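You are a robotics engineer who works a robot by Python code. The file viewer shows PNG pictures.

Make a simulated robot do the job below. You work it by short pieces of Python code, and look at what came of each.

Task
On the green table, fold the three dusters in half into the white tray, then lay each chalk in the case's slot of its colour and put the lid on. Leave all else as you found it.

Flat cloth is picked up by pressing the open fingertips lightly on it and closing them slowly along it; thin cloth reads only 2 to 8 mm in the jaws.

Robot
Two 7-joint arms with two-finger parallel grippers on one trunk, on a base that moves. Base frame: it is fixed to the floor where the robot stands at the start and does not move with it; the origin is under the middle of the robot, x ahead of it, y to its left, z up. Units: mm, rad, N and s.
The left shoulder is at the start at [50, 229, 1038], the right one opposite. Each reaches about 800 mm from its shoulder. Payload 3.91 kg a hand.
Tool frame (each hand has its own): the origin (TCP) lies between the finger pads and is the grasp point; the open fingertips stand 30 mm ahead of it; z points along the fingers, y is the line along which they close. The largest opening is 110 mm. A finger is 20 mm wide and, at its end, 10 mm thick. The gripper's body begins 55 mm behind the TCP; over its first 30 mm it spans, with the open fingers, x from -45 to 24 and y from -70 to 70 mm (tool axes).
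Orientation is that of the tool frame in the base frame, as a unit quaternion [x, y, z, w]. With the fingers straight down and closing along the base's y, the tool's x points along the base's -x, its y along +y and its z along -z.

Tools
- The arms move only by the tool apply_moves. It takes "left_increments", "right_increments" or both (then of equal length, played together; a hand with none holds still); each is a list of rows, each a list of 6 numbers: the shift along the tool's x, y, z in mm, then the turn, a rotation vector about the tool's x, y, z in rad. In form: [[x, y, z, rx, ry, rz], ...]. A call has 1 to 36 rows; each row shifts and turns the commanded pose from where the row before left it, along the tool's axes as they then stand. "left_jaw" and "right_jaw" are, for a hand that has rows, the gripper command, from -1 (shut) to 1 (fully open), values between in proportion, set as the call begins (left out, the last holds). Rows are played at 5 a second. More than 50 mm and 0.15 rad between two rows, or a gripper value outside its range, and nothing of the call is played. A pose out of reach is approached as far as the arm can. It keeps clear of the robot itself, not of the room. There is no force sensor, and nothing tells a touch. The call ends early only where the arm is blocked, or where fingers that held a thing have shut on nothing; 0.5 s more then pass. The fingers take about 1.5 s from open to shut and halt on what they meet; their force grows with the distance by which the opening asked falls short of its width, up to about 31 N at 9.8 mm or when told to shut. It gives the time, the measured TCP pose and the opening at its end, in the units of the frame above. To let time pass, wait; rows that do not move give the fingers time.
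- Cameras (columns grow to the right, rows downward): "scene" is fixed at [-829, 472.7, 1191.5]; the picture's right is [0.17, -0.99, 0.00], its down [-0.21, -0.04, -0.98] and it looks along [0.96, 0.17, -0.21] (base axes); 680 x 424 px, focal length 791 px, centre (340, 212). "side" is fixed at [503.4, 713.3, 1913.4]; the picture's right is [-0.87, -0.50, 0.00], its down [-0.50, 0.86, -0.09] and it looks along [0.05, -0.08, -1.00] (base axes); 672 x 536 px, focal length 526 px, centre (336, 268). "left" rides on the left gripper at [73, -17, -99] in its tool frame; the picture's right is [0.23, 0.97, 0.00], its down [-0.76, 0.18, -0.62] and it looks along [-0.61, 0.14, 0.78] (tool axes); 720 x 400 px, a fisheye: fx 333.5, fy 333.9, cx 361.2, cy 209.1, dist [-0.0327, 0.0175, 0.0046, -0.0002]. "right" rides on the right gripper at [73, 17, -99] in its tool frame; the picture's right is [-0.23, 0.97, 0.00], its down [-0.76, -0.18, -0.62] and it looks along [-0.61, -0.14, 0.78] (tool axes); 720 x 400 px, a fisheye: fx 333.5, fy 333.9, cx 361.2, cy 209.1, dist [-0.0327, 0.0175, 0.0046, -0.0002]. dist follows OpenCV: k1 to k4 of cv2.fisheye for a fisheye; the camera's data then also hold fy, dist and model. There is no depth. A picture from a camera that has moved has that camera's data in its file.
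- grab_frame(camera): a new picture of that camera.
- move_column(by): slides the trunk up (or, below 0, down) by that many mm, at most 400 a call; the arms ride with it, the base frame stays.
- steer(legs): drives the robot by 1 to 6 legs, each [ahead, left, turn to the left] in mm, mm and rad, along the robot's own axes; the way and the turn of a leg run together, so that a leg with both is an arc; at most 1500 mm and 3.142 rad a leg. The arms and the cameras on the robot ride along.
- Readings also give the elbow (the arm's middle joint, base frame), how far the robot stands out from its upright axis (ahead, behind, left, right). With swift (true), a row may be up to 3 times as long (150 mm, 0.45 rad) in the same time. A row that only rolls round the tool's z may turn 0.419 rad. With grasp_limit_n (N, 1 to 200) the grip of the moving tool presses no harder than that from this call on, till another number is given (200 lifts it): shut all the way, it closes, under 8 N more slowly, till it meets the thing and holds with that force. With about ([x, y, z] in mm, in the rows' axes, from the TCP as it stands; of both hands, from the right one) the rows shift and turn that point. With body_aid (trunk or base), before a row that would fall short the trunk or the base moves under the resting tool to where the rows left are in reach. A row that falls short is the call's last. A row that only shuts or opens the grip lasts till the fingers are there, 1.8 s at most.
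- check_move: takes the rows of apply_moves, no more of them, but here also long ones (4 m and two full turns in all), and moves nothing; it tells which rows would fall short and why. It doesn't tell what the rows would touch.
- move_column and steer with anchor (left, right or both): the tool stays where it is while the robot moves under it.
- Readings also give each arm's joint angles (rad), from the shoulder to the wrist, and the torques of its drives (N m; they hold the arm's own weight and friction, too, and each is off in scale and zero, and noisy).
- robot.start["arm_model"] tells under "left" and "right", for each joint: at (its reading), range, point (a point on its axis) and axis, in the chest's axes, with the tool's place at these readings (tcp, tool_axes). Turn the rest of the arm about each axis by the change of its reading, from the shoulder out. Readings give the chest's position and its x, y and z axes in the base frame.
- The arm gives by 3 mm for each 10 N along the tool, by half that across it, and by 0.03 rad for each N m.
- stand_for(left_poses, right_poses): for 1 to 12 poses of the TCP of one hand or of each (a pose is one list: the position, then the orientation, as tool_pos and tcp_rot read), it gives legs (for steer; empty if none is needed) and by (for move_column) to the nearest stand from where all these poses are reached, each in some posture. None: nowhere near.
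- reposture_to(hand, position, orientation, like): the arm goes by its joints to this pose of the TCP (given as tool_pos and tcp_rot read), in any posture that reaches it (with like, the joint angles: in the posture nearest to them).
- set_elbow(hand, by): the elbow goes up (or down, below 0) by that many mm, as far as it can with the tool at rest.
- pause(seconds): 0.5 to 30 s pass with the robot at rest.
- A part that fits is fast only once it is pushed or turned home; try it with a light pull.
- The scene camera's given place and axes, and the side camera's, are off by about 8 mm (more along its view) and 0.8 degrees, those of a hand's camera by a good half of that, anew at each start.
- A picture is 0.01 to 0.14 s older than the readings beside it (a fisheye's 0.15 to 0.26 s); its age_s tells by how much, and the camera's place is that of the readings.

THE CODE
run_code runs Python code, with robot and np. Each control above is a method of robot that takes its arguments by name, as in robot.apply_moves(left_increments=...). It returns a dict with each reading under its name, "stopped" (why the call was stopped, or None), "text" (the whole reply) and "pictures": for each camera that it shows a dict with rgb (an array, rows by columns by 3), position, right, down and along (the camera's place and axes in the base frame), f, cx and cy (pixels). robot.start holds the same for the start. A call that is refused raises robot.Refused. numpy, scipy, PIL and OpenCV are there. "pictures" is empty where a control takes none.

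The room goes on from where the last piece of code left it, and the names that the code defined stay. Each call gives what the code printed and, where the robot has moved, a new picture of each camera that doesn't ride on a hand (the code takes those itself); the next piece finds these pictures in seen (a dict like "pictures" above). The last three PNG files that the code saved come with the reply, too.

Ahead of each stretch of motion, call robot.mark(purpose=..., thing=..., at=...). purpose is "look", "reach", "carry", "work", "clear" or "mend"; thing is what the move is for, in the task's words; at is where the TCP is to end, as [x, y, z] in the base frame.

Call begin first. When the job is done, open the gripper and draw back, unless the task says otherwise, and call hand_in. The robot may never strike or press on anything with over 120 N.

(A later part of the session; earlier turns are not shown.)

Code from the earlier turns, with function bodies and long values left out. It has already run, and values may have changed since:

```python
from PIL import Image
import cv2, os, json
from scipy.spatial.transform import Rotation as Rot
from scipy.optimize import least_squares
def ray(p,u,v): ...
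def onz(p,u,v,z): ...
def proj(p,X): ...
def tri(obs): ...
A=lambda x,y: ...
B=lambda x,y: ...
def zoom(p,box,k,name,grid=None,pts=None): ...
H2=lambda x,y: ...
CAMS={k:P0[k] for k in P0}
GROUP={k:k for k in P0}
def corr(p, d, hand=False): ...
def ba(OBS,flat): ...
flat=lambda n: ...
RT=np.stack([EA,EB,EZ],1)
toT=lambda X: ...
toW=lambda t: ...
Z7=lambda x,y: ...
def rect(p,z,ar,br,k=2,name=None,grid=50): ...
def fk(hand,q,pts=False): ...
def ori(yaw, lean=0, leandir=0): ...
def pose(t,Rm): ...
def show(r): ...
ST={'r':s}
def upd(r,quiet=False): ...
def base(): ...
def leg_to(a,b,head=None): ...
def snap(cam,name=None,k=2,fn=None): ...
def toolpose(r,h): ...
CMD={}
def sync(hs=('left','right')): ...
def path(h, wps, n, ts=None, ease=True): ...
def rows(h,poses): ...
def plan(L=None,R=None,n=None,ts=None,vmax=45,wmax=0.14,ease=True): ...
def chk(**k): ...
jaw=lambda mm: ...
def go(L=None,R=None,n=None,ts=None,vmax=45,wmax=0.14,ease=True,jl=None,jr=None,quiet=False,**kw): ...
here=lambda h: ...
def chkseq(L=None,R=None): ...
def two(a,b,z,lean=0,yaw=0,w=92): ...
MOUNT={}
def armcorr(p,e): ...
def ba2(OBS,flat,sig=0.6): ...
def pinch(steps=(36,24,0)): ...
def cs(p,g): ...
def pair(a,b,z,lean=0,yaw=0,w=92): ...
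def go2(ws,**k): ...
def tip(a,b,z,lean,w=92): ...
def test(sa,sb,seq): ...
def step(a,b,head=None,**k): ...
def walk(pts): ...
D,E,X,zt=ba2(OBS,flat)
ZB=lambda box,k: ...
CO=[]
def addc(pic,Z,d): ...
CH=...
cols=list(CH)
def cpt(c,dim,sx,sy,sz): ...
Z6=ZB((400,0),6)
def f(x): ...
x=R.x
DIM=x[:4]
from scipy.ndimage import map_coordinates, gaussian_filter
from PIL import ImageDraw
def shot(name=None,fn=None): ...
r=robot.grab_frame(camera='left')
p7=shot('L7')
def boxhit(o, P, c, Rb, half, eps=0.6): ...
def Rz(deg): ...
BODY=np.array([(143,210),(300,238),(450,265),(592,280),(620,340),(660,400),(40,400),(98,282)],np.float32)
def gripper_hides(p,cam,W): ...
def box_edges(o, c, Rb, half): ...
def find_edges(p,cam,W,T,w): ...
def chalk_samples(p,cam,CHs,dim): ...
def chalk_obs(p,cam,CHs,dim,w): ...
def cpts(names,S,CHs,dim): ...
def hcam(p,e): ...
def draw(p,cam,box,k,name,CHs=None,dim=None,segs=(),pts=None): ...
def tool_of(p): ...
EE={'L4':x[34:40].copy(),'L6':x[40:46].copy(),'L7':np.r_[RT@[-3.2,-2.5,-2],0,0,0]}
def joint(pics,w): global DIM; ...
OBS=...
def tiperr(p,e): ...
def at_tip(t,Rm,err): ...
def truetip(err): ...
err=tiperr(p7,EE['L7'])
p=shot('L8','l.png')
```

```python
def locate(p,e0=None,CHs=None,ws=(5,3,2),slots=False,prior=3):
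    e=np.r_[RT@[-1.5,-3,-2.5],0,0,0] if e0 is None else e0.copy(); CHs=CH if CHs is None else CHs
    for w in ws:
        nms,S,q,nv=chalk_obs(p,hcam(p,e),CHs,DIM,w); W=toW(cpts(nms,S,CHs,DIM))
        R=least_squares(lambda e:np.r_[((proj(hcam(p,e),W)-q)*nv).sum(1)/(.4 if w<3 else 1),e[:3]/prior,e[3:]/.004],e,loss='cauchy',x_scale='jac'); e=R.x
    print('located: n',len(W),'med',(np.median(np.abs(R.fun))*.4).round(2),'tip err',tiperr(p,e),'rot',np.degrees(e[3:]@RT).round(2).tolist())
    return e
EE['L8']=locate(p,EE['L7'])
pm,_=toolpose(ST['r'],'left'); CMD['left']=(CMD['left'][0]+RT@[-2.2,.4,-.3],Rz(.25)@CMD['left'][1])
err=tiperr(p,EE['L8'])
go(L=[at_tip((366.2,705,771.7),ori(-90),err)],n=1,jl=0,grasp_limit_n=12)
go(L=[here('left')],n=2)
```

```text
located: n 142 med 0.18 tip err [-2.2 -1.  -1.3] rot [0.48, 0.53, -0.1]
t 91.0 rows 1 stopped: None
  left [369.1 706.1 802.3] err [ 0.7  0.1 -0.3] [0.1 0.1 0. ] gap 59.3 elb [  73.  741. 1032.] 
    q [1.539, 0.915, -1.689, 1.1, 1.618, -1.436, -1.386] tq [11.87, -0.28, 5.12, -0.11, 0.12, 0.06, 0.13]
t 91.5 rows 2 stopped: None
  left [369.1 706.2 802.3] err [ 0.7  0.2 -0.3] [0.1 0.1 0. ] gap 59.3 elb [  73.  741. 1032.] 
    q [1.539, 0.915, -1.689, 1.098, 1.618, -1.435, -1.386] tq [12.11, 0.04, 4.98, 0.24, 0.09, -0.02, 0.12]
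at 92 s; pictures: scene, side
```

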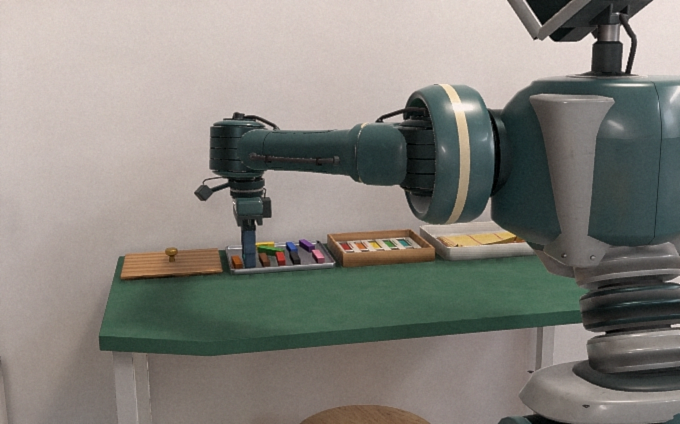

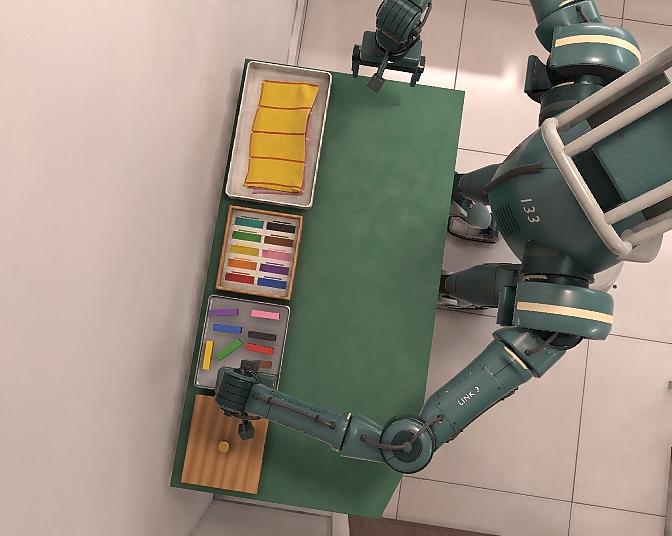

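```python
p=shot('L9'); C9={k:v for k,v in CH.items() if k!='teal'}
print(toT(p['tool'][0]),toT(tool_of(p)[0]))
for e0 in(EE['L7'],EE['L8']): e=locate(p,e0,C9)
EE['L9']=e
draw(p,hcam(p,e),(260,40,620,290),4,'a.png',CH,DIM)
p=CAMS['L8'];print(toT(p['tool'][0]),toT(tool_of(p)[0])); draw(p,hcam(p,EE['L8']),(260,40,620,290),4,'b.png',CH,DIM)
```

```text
[369.1 706.2 802.3] [369.  706.5 802.5]
located: n 56 med 0.23 tip err [-2.3 -4.5 -2.6] rot [0.08, 0.89, -0.1]
located: n 108 med 0.2 tip err [-2.2 -0.8 -3.6] rot [0.31, 0.45, -0.01]
[366.7 708.5 803.6] [366.7 708.6 804. ]
at 92 s; pictures: a.png, b.png
```

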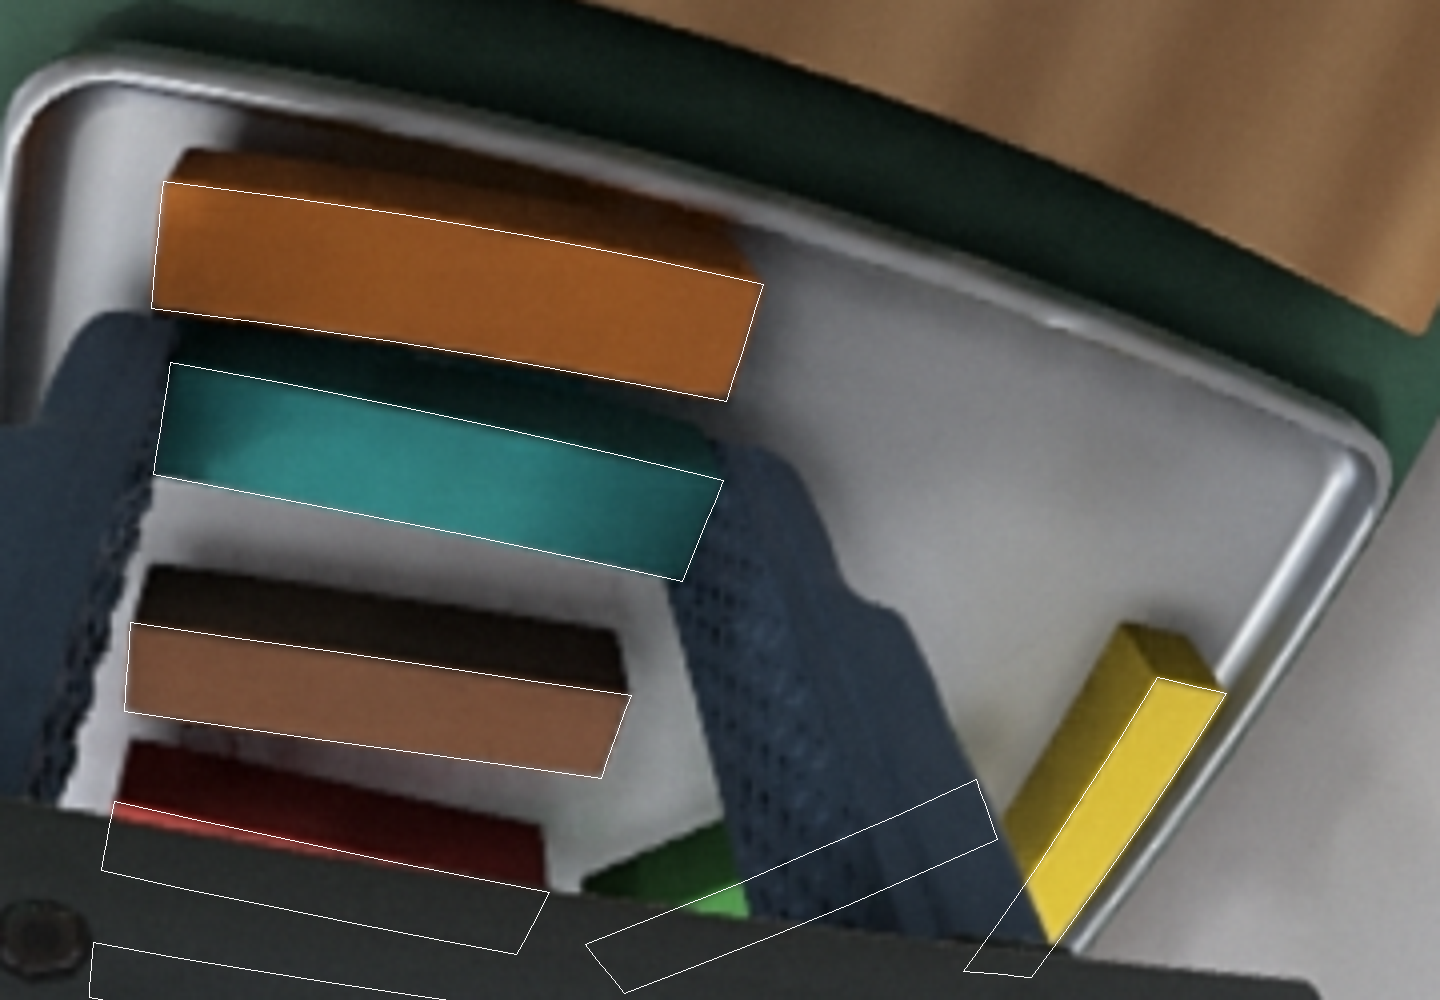

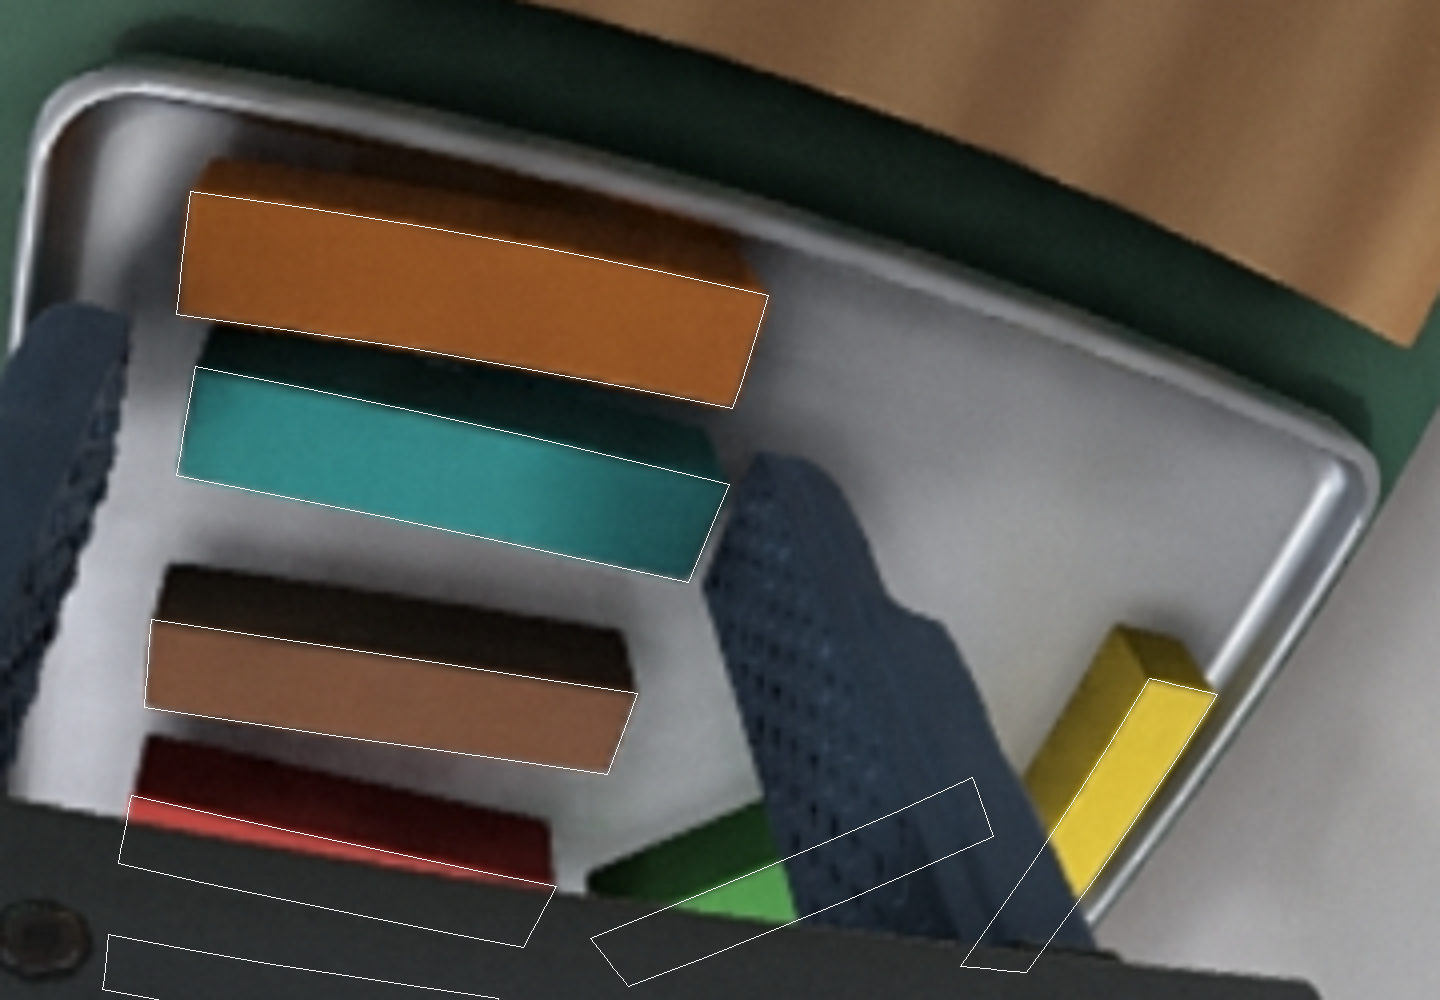

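```python
err=tiperr(CAMS['L9'],EE['L9']); t0=truetip(err); print(t0)
def g1(wps,dwell=0,adapt=True,**k):
    # left hand only; optional resting rows at the end; keeps CMD in step with the readings
    PS,RW=plan(L=wps,n=k.pop('n',None),ts=k.pop('ts',None),vmax=k.pop('vmax',42),wmax=k.pop('wmax',.14))
    a={'left_increments':RW['left']+[[0.]*6]*dwell}; j=k.pop('jl',None)
    if j is not None: a['left_jaw']=jaw(j)
    d=PS['left'][-1][0]-CMD['left'][0]
    r=robot.apply_moves(**a,**k); ST['r']=r; CMD['left']=PS['left'][-1]
    p,Rm=toolpose(r,'left'); res=p-CMD['left'][0]; w=Rot.from_matrix(Rm@CMD['left'][1].T).as_rotvec()
    print('t',r['time_s'],'rows',len(a['left_increments']),'tcp',toT(p),'res',res@RT,np.degrees(w@RT),'gap',r['left_finger_gap'],'elbz',r['left_elbow'][2],'q4',r['left_joint angles'][3],'tq',r['left_joint torques'][:4])
    if r['stopped']: print('STOPPED',r['stopped']); sync(['left'])
    elif adapt and np.linalg.norm(res)<4: CMD['left']=(CMD['left'][0]+.6*res,Rot.from_rotvec(.25*w).as_matrix()@CMD['left'][1])
    return r
robot.mark(purpose='carry',thing='teal chalk',at=list(toW((418,707,802))))
g1([at_tip(t0+[8,0,2.5],ori(-90),err),at_tip(t0+[42,0,2.5],ori(-90),err),at_tip(t0+[50,0,.2],ori(-90),err)],n=6,adapt=False)
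robot.mark(purpose='clear',thing='teal chalk',at=list(toW((416,700,835))))
g1([here('left')],n=1,jl=68)
CH['teal']=CH['teal']+[50,0,0]
g1([at_tip(t0+[49,0,22],ori(-90),err)],n=2)
robot.mark(purpose='reach',thing='pink chalk',at=list(toW((368,571,803))))
g1([at_tip((390,640,808),ori(-45),err),at_tip((366.1,570.5,805),ori(1.2),err)],jl=26,dwell=2)
p=shot('L10','l.png')
```

```text
[366.8 705.4 769.1]
t 93.1 rows 6 tcp [419.3 706.1 802.8] res [ 0.2 -0.1  0.3] [0.1 0.1 0. ] gap 59.3 elbz 1025.0 q4 0.686 tq [13.69, -0.25, 3.19, 0.17]
t 93.6 rows 1 tcp [419.3 705.9 802.7] res [ 0.2 -0.3  0.2] [ 0.1  0.1 -0.1] gap 68.4 elbz 1025.0 q4 0.688 tq [13.91, 0.7, 3.57, 0.19]
t 94.5 rows 2 tcp [418.3 706.2 825. ] res [ 0.2 -0.1  0.7] [0.1 0.1 0. ] gap 68.4 elbz 1034.0 q4 0.716 tq [13.62, -0.57, 3.62, -0.27]
t 97.6 rows 15 tcp [368.4 571.7 837.8] res [ 0.1  0.4 -0.4] [ 0.1 -0.  -0.2] gap 25.5 elbz 1051.8 q4 1.33 tq [12.49, -0.84, 5.76, -0.12]
at 98 s; pictures: scene, side, l.png
```

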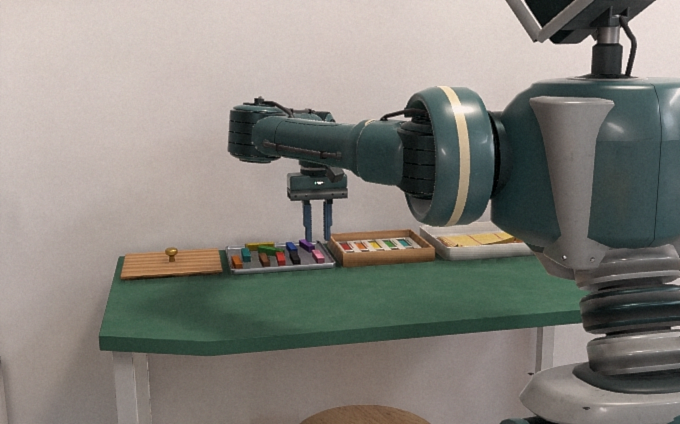

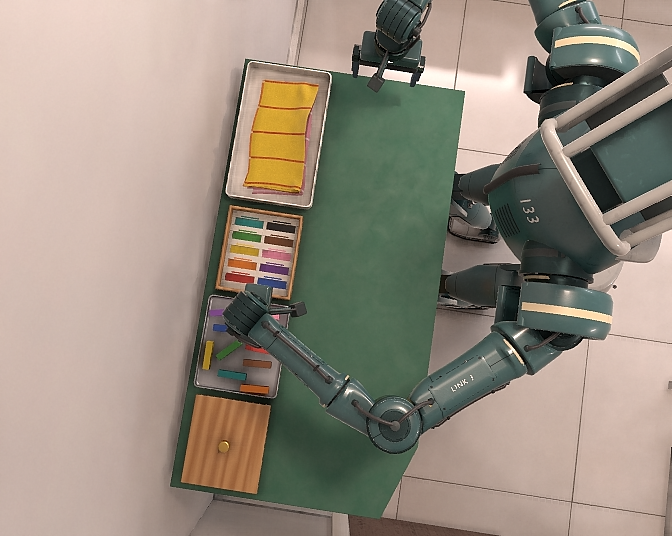

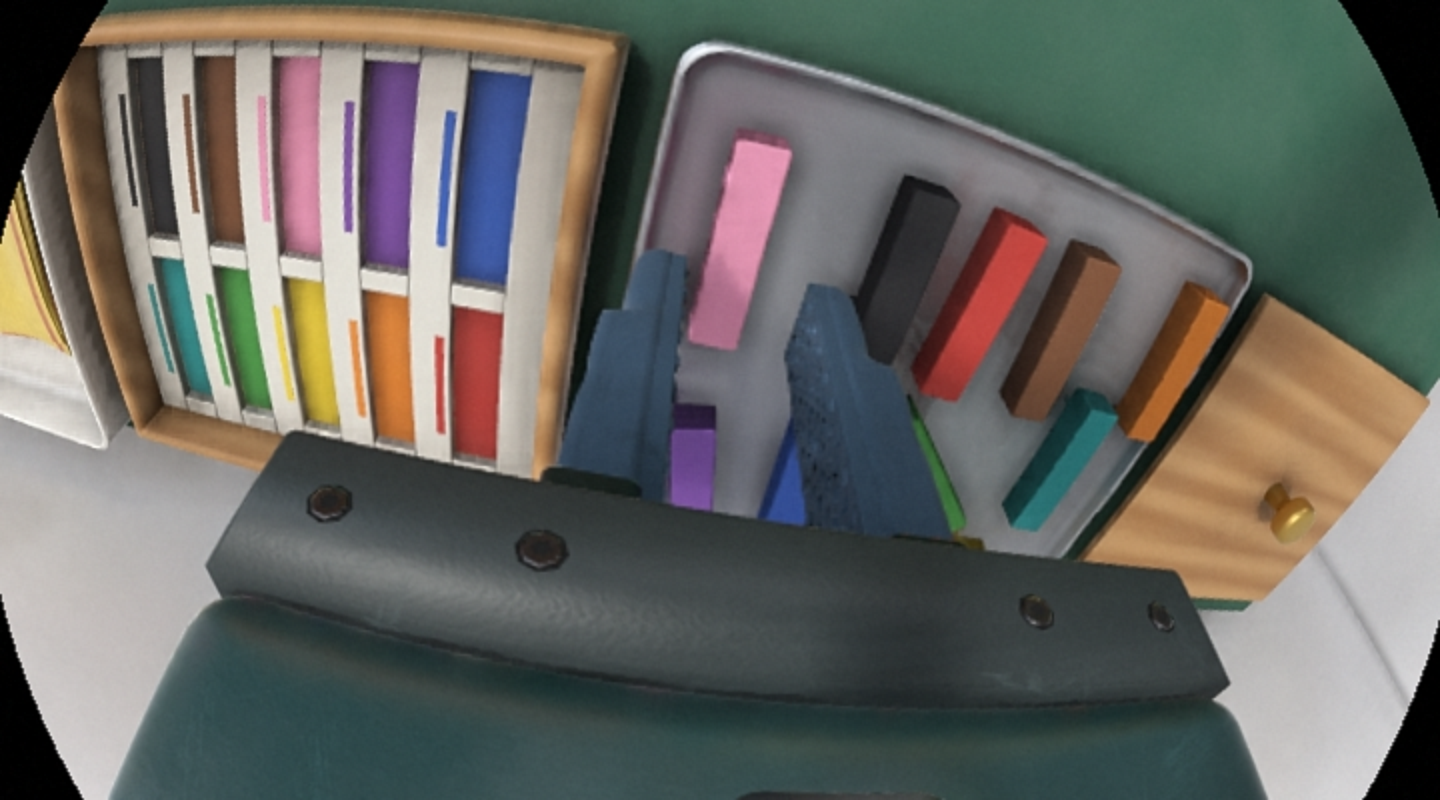

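```python
def coarse(p,e,CHs,rng=4,slots=False):
    # try shifts of the hand and keep the one whose model edges sit on the strongest picture edges
    img=gaussian_filter(p['rgb'].astype(float),(1,1,0)); G=np.sqrt(sum(np.gradient(img[...,c])[k]**2 for c in range(3) for k in(0,1))); G=np.minimum(G,25)
    cam=hcam(p,e); W=[x[2] for x in chalk_samples(p,cam,CHs,DIM)] if CHs else []
    if slots: W+=[x[0] for x in slot_samples(p,cam,CHs)]
    W=toW(np.array(W)); best=None
    for da in np.arange(-rng,rng+.1,.8):
        for db in np.arange(-rng,rng+.1,.8):
            for dz in(-2,0,2):
                sh=RT@[da,db,dz]; uv=proj(cam,W-sh); sc=map_coordinates(G,[uv[:,1],uv[:,0]],order=1).mean()
                if best is None or sc>best[0]: best=(sc,sh)
    e=e.copy(); e[:3]+=best[1]; return e
p=CAMS['L10']; e=coarse(p,np.r_[RT@[-2,-1,-3],0,0,0],CH); EE['L10']=locate(p,e,ws=(3,2,2))
draw(p,hcam(p,EE['L10']),(300,10,660,290),4,'a.png',CH,DIM)
zoom(p,(20,0,330,250),5,'b.png');
```

```text
located: n 225 med 0.2 tip err [-1.6 -1.7 -3.1] rot [0.04, -0.65, -0.06]
at 98 s; pictures: a.png, b.png
```

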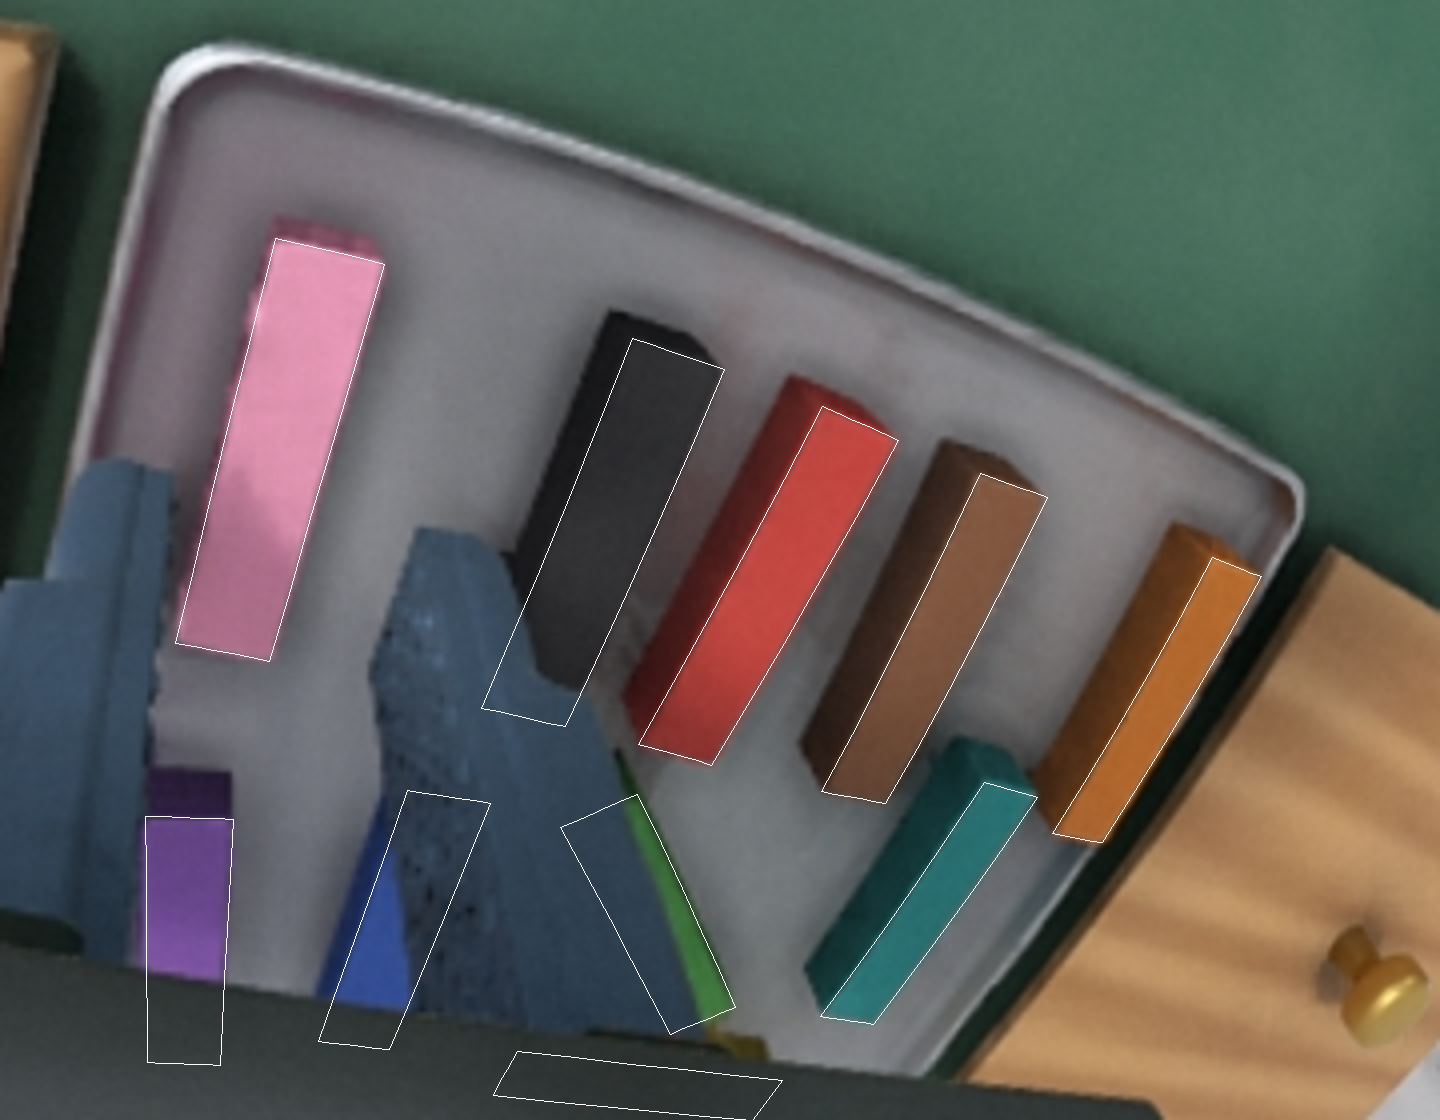

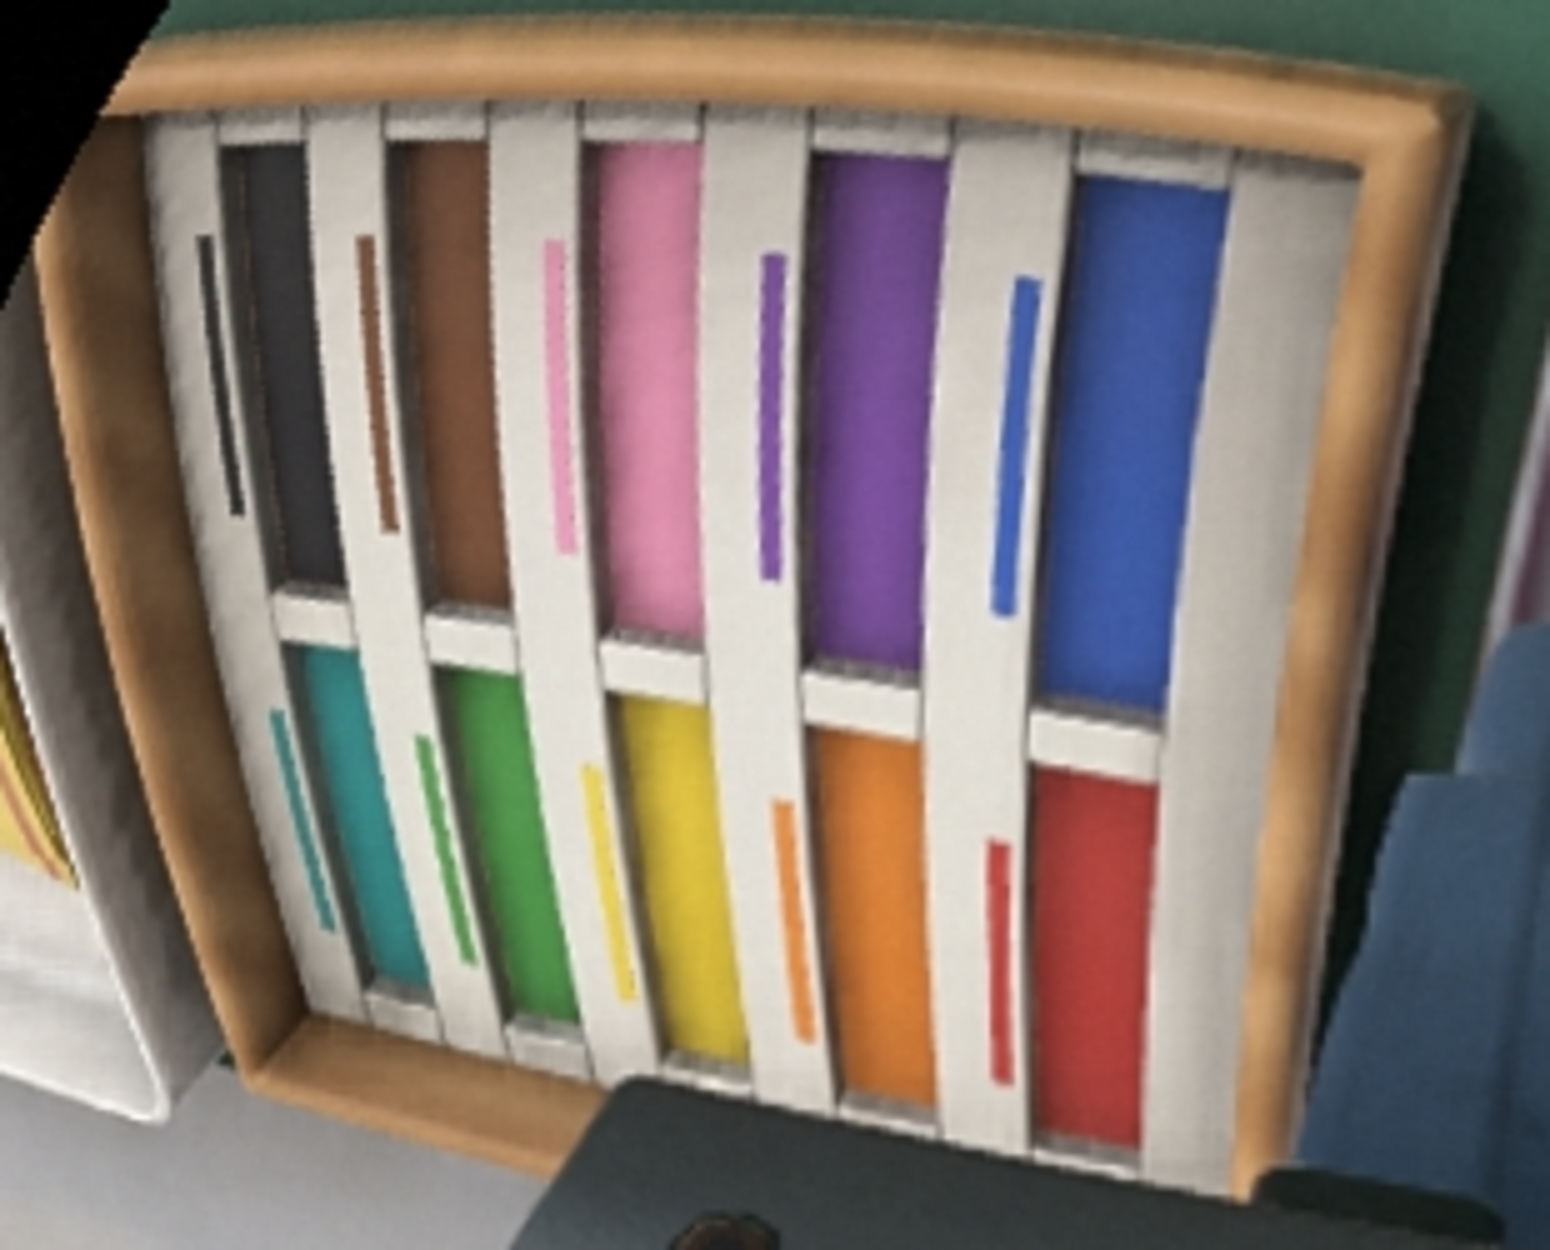

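```python
SLOT={'black':(-1,-2),'brown':(-1,-1),'pink':(-1,0),'purple':(-1,1),'blue':(-1,2),'teal':(1,-2),'green':(1,-1),'yellow':(1,0),'orange':(1,1),'red':(1,2)}
G=np.array([399.5,438.8,0.3,71,31.2,64.8,17.5,768.])  # a,b,yaw,pitch a,pitch b,length,width,top z
def spts(I,G):
    I=np.atleast_2d(I); l=np.stack([I[:,0]*G[3]/2+I[:,2]*G[5]/2,I[:,1]*G[4]+I[:,3]*G[6]/2,0*I[:,0]],1)
    return l@Rz(G[2]).T+[G[0],G[1],G[7]]
def slot_samples(p,cam,CHs,G_=None,hand=True):
    G_=G if G_ is None else G_; I=[];T=[]
    for k,(i,j) in SLOT.items():
        for sy in(-1,1):
            for t in np.linspace(-.85,.85,7): I.append((i,j,t,sy)); T.append((1,0,0))
        for sx in(-1,1):
            for t in(-.5,0,.5): I.append((i,j,sx,t)); T.append((0,1,0))
    I=np.array(I,float); P=spts(I,G_); o=toT(cam['position']); h=gripper_hides(p,cam,toW(P)) if hand else np.zeros(len(P),bool)
    for c,hf in(((322,440,775),(4.5,92,13.5)),((477,440,775),(4.5,92,13.5)),((399,528,775),(81,4.5,13.5)),((399,352,775),(81,4.5,13.5))): h|=boxhit(o,P,np.array(c,float),np.eye(3),np.array(hf,float))
    for k,c in (CHs or {}).items(): h|=boxhit(o,P,np.array([c[0],c[1],(c[3] if len(c)>3 else DIM[3])+DIM[2]/2]),Rz(c[2]),DIM[:3]/2+1.5,eps=-1.5)
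    # an end wall's top edge that faces the camera is white on grey, so keep it only where it hides the floor
    h|=(np.abs(I[:,2])==1)&((P[:,0]-o[0])*I[:,2]>0)&(not hand)
    return [(P[i],np.array(T[i],float),I[i]) for i in np.where(~h)[0]]
def slot_obs(p,cam,CHs,w,hand=True):
    S=slot_samples(p,cam,CHs,hand=hand)
    if not S: return np.zeros((0,4)),np.zeros((0,2)),np.zeros((0,2))
    q,nv,ok=find_edges(p,cam,toW(np.array([x[0] for x in S])),np.array([x[1] for x in S])@RT.T,w)
    return np.array([x[2] for x in S])[ok],q[ok],nv[ok]
Zb=ZB((20,0),5); c10=hcam(CAMS['L10'],EE['L10']); c6=hcam(CAMS['L6'],EE['L6'])
MO=[(c10,(-1,2,-1,-1),Zb(1076,172)),(c10,(-1,2,-1,1),Zb(1230,192)),(c10,(-1,2,1,-1),Zb(1030,708)),(c10,(-1,2,1,1),Zb(1162,735)),(c10,(1,2,-1,1),Zb(1158,783)),(c10,(1,2,1,1),Zb(1140,1160)),(c10,(-1,-2,-1,-1),Zb(219,145)),(c10,(-1,-2,-1,1),Zb(304,143)),(c10,(1,-2,-1,1),Zb(357,648)),(c10,(1,-2,1,1),Zb(436,1010)),(c10,(-1,0,-1,1),Zb(700,143)),(c10,(1,0,-1,1),Zb(708,702)),
(c6,(1,2,-1,1),Z6(523,841)),(c6,(1,2,-1,-1),Z6(498,908)),(c6,(1,2,1,-1),Z6(712,950)),(c6,(1,-2,-1,1),Z6(300,1302)),(c6,(1,-2,-1,-1),Z6(279,1350)),(c6,(1,0,-1,1),Z6(415,1086)),(c6,(1,0,-1,-1),Z6(386,1143))]
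R=least_squares(lambda g:np.concatenate([proj(c,toW(spts(np.array(i,float),g)))[0]-uv for c,i,uv in MO]),G,loss='soft_l1'); G=R.x; print(G,np.abs(R.fun).max())
def joint2(pics,w):
    global DIM,G
    ob={n:chalk_obs(CAMS[n],hcam(CAMS[n],EE[n]),CAMS[n]['CH'],DIM,w) for n in pics}; side=corr(CAMS['side'],D['side'])
    so={n:slot_obs(CAMS[n],hcam(CAMS[n],EE[n]),{},w) for n in pics if n in('L6','L10')}; ss=slot_obs(CAMS['side'],side,{},1.5,False)
    def f(x):
        dim=x[:4]; C={k:x[4+3*i:7+3*i] for i,k in enumerate(cols)}; C0_=dict(C); C0_['teal']=x[34:37]; g=x[37:45]; r=[]
        for j,n in enumerate(pics):
            e=x[45+6*j:51+6*j]; cam=hcam(CAMS[n],e); nms,S,q,nv=ob[n]
            r.append(((proj(cam,toW(cpts(nms,S,C if n=='L10' else C0_,dim)))-q)*nv).sum(1)/.4); r+=[e[:3]/3,e[3:]/.004]
            if n in so: r.append(((proj(cam,toW(spts(so[n][0],g)))-so[n][1])*so[n][2]).sum(1)/.4)
            r+=[(proj(cam,X[o[0]])[0]-o[2:])/1.5 for o in OBS if o[1]==n]
        r.append(((proj(side,toW(spts(ss[0],g)))-ss[1])*ss[2]).sum(1)/.6)
        r+=[(proj(side,toW(cpt(C0_[o[1]],dim,*o[2:5])))[0]-o[5:])/.4 for o in CO if o[0]=='side']
        return np.concatenate(r)
    R=least_squares(f,np.r_[DIM,np.ravel([CH[k] for k in cols]),CHOLD['teal'],G,np.ravel([EE[n] for n in pics])],loss='cauchy',x_scale='jac'); x=R.x
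    DIM=x[:4].copy(); G=x[37:45].copy(); CHOLD['teal']=x[34:37].copy()
    for i,k in enumerate(cols): CH[k]=x[4+3*i:7+3*i].copy()
    for j,n in enumerate(pics): EE[n]=x[45+6*j:51+6*j].copy()
    return np.median(np.abs(R.fun))*.4
CHOLD=dict(CH); CHOLD['teal']=CH['teal']-[50,0,0]
for n in('L4','L6','L7','L8'): CAMS[n]['CH']=CHOLD
CAMS['L10']['CH']=CH
for w in(2.5,2,1.5): print(joint2(['L4','L6','L7','L8','L10'],w))
print(DIM,G); print({k:v.round(1).tolist() for k,v in CH.items()})
for n in EE: print(n,tiperr(CAMS[n],EE[n]),np.degrees(EE[n][3:]@RT).round(2).tolist())
def slotsegs(dz=0):
    cc=[(-1,-1),(1,-1),(1,1),(-1,1)]
    return [spts(np.array([(*ij,*cc[i]),(*ij,*cc[(i+1)%4])],float),G)+[0,0,dz] for ij in SLOT.values() for i in range(4)]
c10=hcam(CAMS['L10'],EE['L10']); draw(CAMS['L10'],c10,(20,0,330,250),5,'b.png',segs=slotsegs())
# floor depth from the foot of the right-hand walls
for ij,xy in(((-1,-2),(258,330)),((-1,-1),(418,380)),((1,-2),(335,810)),((1,-1),(478,830))):
    o,d=ray(c10,*Zb(*xy)); o=toT(o); d=d@RT; bw=spts(np.array([*ij,0,-1.]),G)[0][1]; print('floor z',(o+d*(bw-o[1])/d[1])[2].round(1))
```

```text
[397.8 441.9  -0.1  69.4  30.3  62.6  16.  773.1] 1.4136845983312298
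0.13479025474618253
0.13628577448618506
0.1358449183284258
[ 59.2  13.4  13.1 764.4] [400.3 440.    0.1  70.6  30.9  63.5  17.1 770.4]
{'purple': [455.7, 579.2, 11.4], 'pink': [366.5, 570.7, 1.2], 'blue': [442.5, 612.3, 3.0], 'black': [366.4, 616.5, 0.2], 'red': [366.7, 644.0, -2.8], 'green': [430.9, 655.8, 44.6], 'yellow': [473.0, 674.2, 91.8], 'brown': [366.7, 675.9, 3.1], 'teal': [415.5, 707.0, 0.6], 'orange': [363.2, 728.4, 3.6]}
L4 [ 1.3  3.2 -2. ] [0.17, 0.2, 0.1]
L6 [ 0.3 -4.2 -3.5] [-0.36, 0.23, 0.1]
L7 [-2.3 -3.6 -2.8] [-0.17, -0.01, 0.17]
L8 [-2.1 -1.1 -1.6] [0.39, 0.42, 0.01]
L9 [-2.2 -0.8 -3.6] [0.31, 0.45, -0.01]
L10 [-0.8 -1.5 -3.3] [-0.09, -0.1, 0.1]
floor z 765.3
floor z 765.8
floor z 765.8
floor z 765.8
at 98 s; pictures: b.png
```

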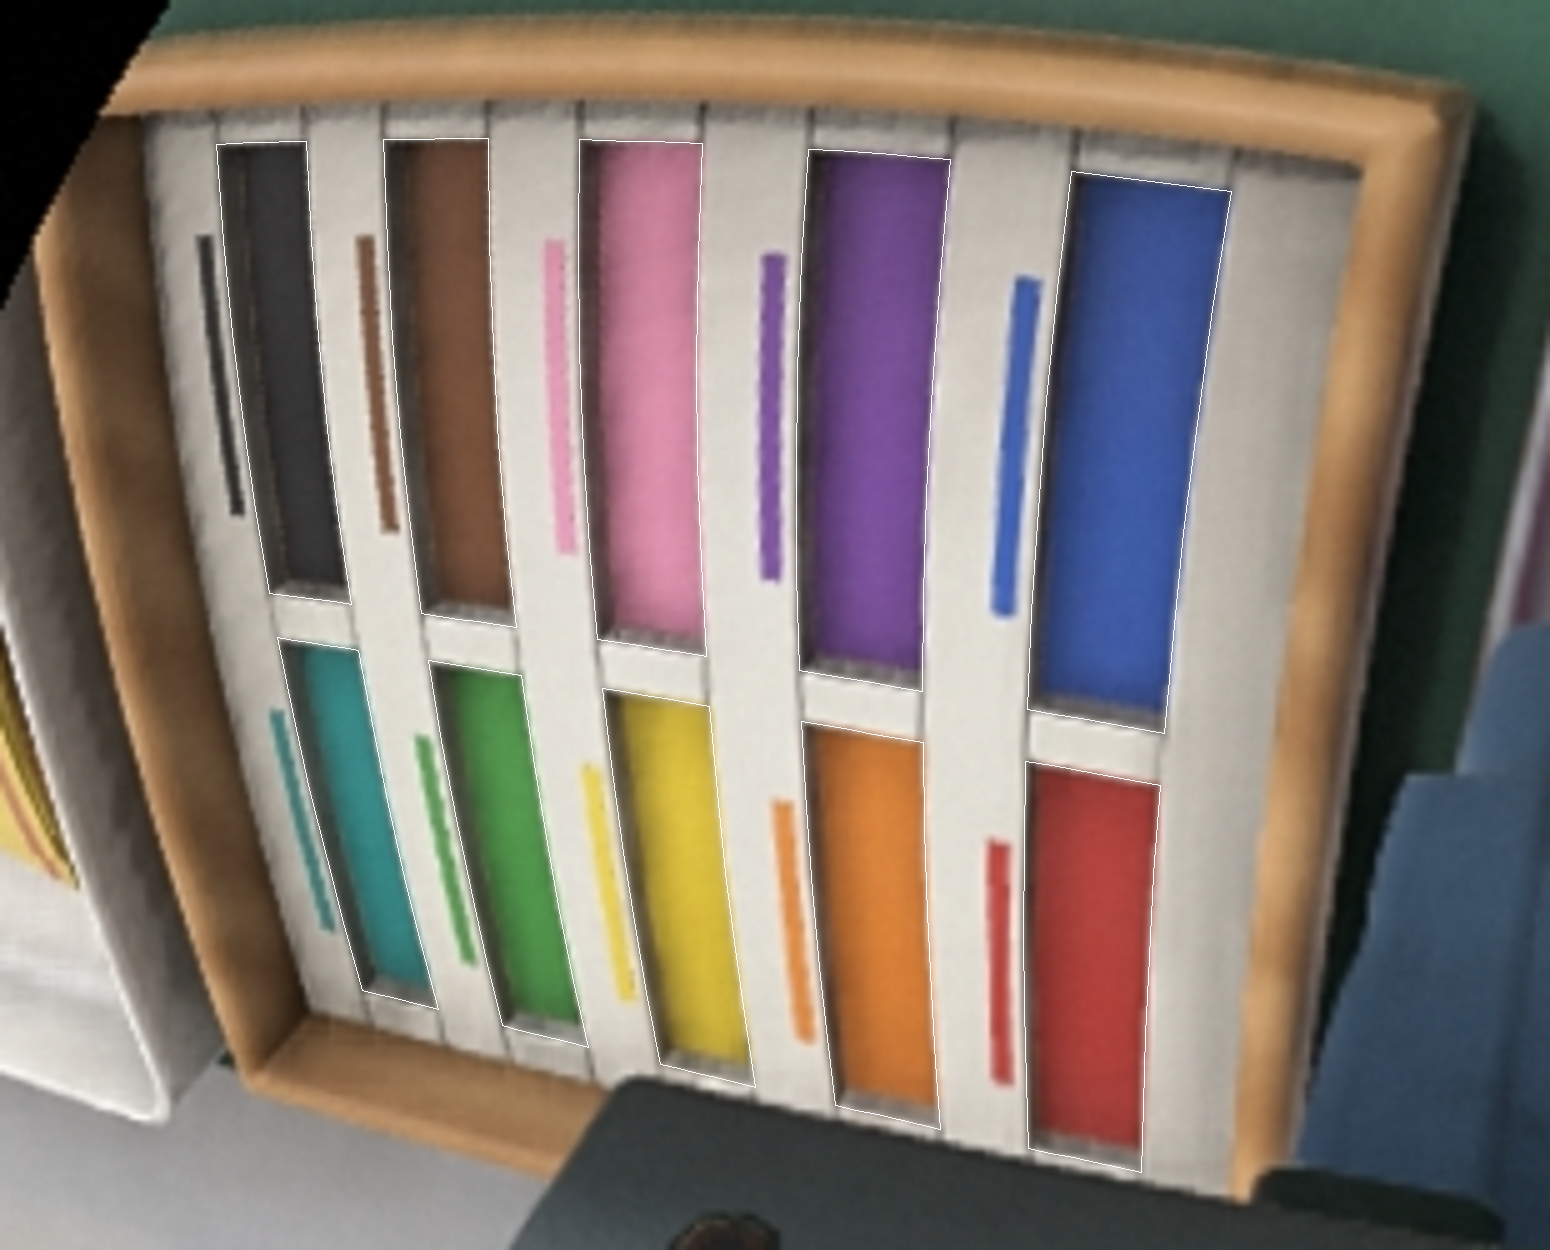

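```python
print('case inner left',toT(onz(c10,*Zb(1297,560),787)),'inner right foot',toT(onz(c10,*Zb(215,620),770.4)),'far foot',toT(onz(c10,*Zb(450,1048),770.4)),'near inner',toT(onz(c10,*Zb(640,100),787)))
ZF=765.7
def locate(p,e0,CHs=None,ws=(3,2,1.5),slots=True,search=4):
    CHs=CH if CHs is None else CHs; e=coarse(p,e0,CHs,search,slots) if search else e0.copy()
    occ=dict(CHs); occ.update(p.get('occ',{}))
    for w in ws:
        cam=hcam(p,e); S=[x for x in chalk_samples(p,cam,occ,DIM) if x[0] in CHs]; P=[x[2] for x in S]; T=[x[3] for x in S]; n1=len(P)
        if slots: S=slot_samples(p,cam,occ); P+=[x[0] for x in S]; T+=[x[1] for x in S]
        W=toW(np.array(P)); q,nv,ok=find_edges(p,cam,W,np.array(T)@RT.T,w); W,q,nv=W[ok],q[ok],nv[ok]
        R=least_squares(lambda e:np.r_[((proj(hcam(p,e),W)-q)*nv).sum(1)/(.4 if w<3 else .8),e[:3]/3,e[3:]/.002],e,loss='cauchy',x_scale='jac'); e=R.x
    p['q']=float(np.median(np.abs(R.fun))*.4)
    print('  located: n',n1,len(W),'med',round(p['q'],2),'tip err',tiperr(p,e),'rot',np.degrees(e[3:]@RT).round(2).tolist())
    return e
def refit(p,e,name,CHs,free=(1,1,1),ws=(2.5,1.5)):
    c0=np.array(CHs[name],float); c=c0.copy(); cam=hcam(p,e)
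    for w in ws:
        C=dict(CHs); C[name]=c; nms,S,q,nv=chalk_obs(p,cam,C,DIM,w); m=np.array([n==name for n in nms])
        if m.sum()<5: print('  too few edges of',name); return c0
        nn=[name]*m.sum()
        def f(x):
            cc=c0.copy(); cc[:3]=x; return np.r_[((proj(cam,toW(cpts(nn,S[m],{name:cc},DIM)))-q[m])*nv[m]).sum(1)/.4,(x-c0[:3])/2]
        R=least_squares(f,c[:3],loss='cauchy'); c[:3]=R.x
    print('  refit',name,'n',m.sum(),'shift',c[:3]-c0[:3],'med',(np.median(np.abs(R.fun))*.4).round(2)); return c
HELD={}
def grip(col,err,z=770.6,lean=0):
    c=CH[col]; Rm=ori(c[2],lean); robot.mark(purpose='reach',thing=col+' chalk',at=list(toW(at_tip((c[0],c[1],z),Rm,err)[0])))
    r=g1([at_tip((c[0],c[1],z),Rm,err)],vmax=14,adapt=False)
    if r['stopped'] or toT(r['left_tool_pos'])[2]-toT(CMD['left'][0])[2]>1.1: print('NOT DOWN'); return False
    r=g1([here('left')],n=1,jl=0,grasp_limit_n=12,adapt=False)
    t=truetip(err); HELD.update(col=col,dx=(c[0]-t[0])*np.cos(np.radians(c[2]))+(c[1]-t[1])*np.sin(np.radians(c[2])),dz=t[2]-DIM[3],lean=lean,err=err); print('  held',HELD)
    return 11<r['left_finger_gap']<15
def slot_c(col): return spts(np.array([*SLOT[col],0,0.]),G)[0]
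def carry(col,err,zh=787):
    t=truetip(HELD['err']); sc=slot_c(col); c=CH.pop(col); lean=HELD['lean']; Rm=ori(G[2],lean); R0=CMD['left'][1]
    end=np.array([sc[0]-HELD['dx'],sc[1],zh]); robot.mark(purpose='carry',thing=col+' chalk',at=list(toW(at_tip((end[0],end[1],772),Rm,err)[0])))
    up=t+[0,-3,24]; 
    bs=[b for b in(545,) if b<t[1]-15 and b>end[1]+15]
    wps=[at_tip(up,R0,err)]+[at_tip((up[0]+(end[0]-up[0])*.8*(t[1]-b)/(t[1]-end[1]),b,809),Rm if abs(c[2])<20 else ori(c[2]*.25,lean),err) for b in bs]+[at_tip(end+[0,3,20],Rm,err),at_tip(end,Rm,err)]
    return g1(wps,dwell=2,vmax=36)
def look_slot(col,err,fn='a.png'):
    p=shot('S_'+col); t=truetip(err); held=np.array([t[0]+HELD['dx'],t[1],G[2],t[2]-HELD['dz']]); p['occ']={col:held}
    e=locate(p,np.r_[RT@err,0,0,0]); err=tiperr(p,e); t=truetip(err)
    C=dict(CH); C[col]=np.array([t[0]+HELD['dx'],t[1],G[2],t[2]-HELD['dz']]); h=refit(p,e,col,C); C[col]=h
    HELD['off']=h[:2]-t[:2]; HELD['yaw']=h[2]; print('  chalk minus slot',h[:2]-slot_c(col)[:2],'yaw',round(h[2]-G[2],1))
    if fn: draw(p,hcam(p,e),(200,0,560,280),4,fn,C,DIM,segs=slotsegs())
    return err
err=tiperr(CAMS['L10'],EE['L10'])
if grip('pink',err):
    carry('pink',err); errS=look_slot('pink',err)
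```

```text
case inner left [364.8 525.9 787. ] inner right foot [402.7 356.1 770.4] far foot [475.5 387.3 770.4] near inner [325.6 450.8 787. ]
t 98.6 rows 3 tcp [367.3 571.8 802.5] res [ 0.  -0.4 -1. ] [ 0.   0.1 -0.4] gap 25.5 elbz 1041.0 q4 1.325 tq [12.91, -0.49, 5.56, -0.05]
t 99.8 rows 1 tcp [367.4 571.8 802.6] res [ 0.1 -0.4 -0.9] [-0.   0.   0.1] gap 13.5 elbz 1041.0 q4 1.326 tq [12.86, -0.22, 5.72, 0.13]
  held {'col': 'pink', 'dx': np.float64(-0.10852070278954253), 'dz': np.float64(5.372280347186688), 'lean': 0, 'err': array([-0.8, -1.5, -3.3])}
t 101.9 rows 10 tcp [365.5 441.3 819.9] res [-0.5 -0.2  0. ] [-0.2  0.  -0. ] gap 13.5 elbz 1047.9 q4 1.34 tq [13.82, -0.04, 5.87, 0.24]
  located: n 246 304 med 0.16 tip err [-0.3 -2.  -3.3] rot [-0.21, -0.09, 0.1]
  refit pink n 12 shift [-0.   0.6  0.6] med 0.1
  chalk minus slot [-0.  -0.2] yaw 0.6
at 102 s; pictures: scene, side, a.png
```

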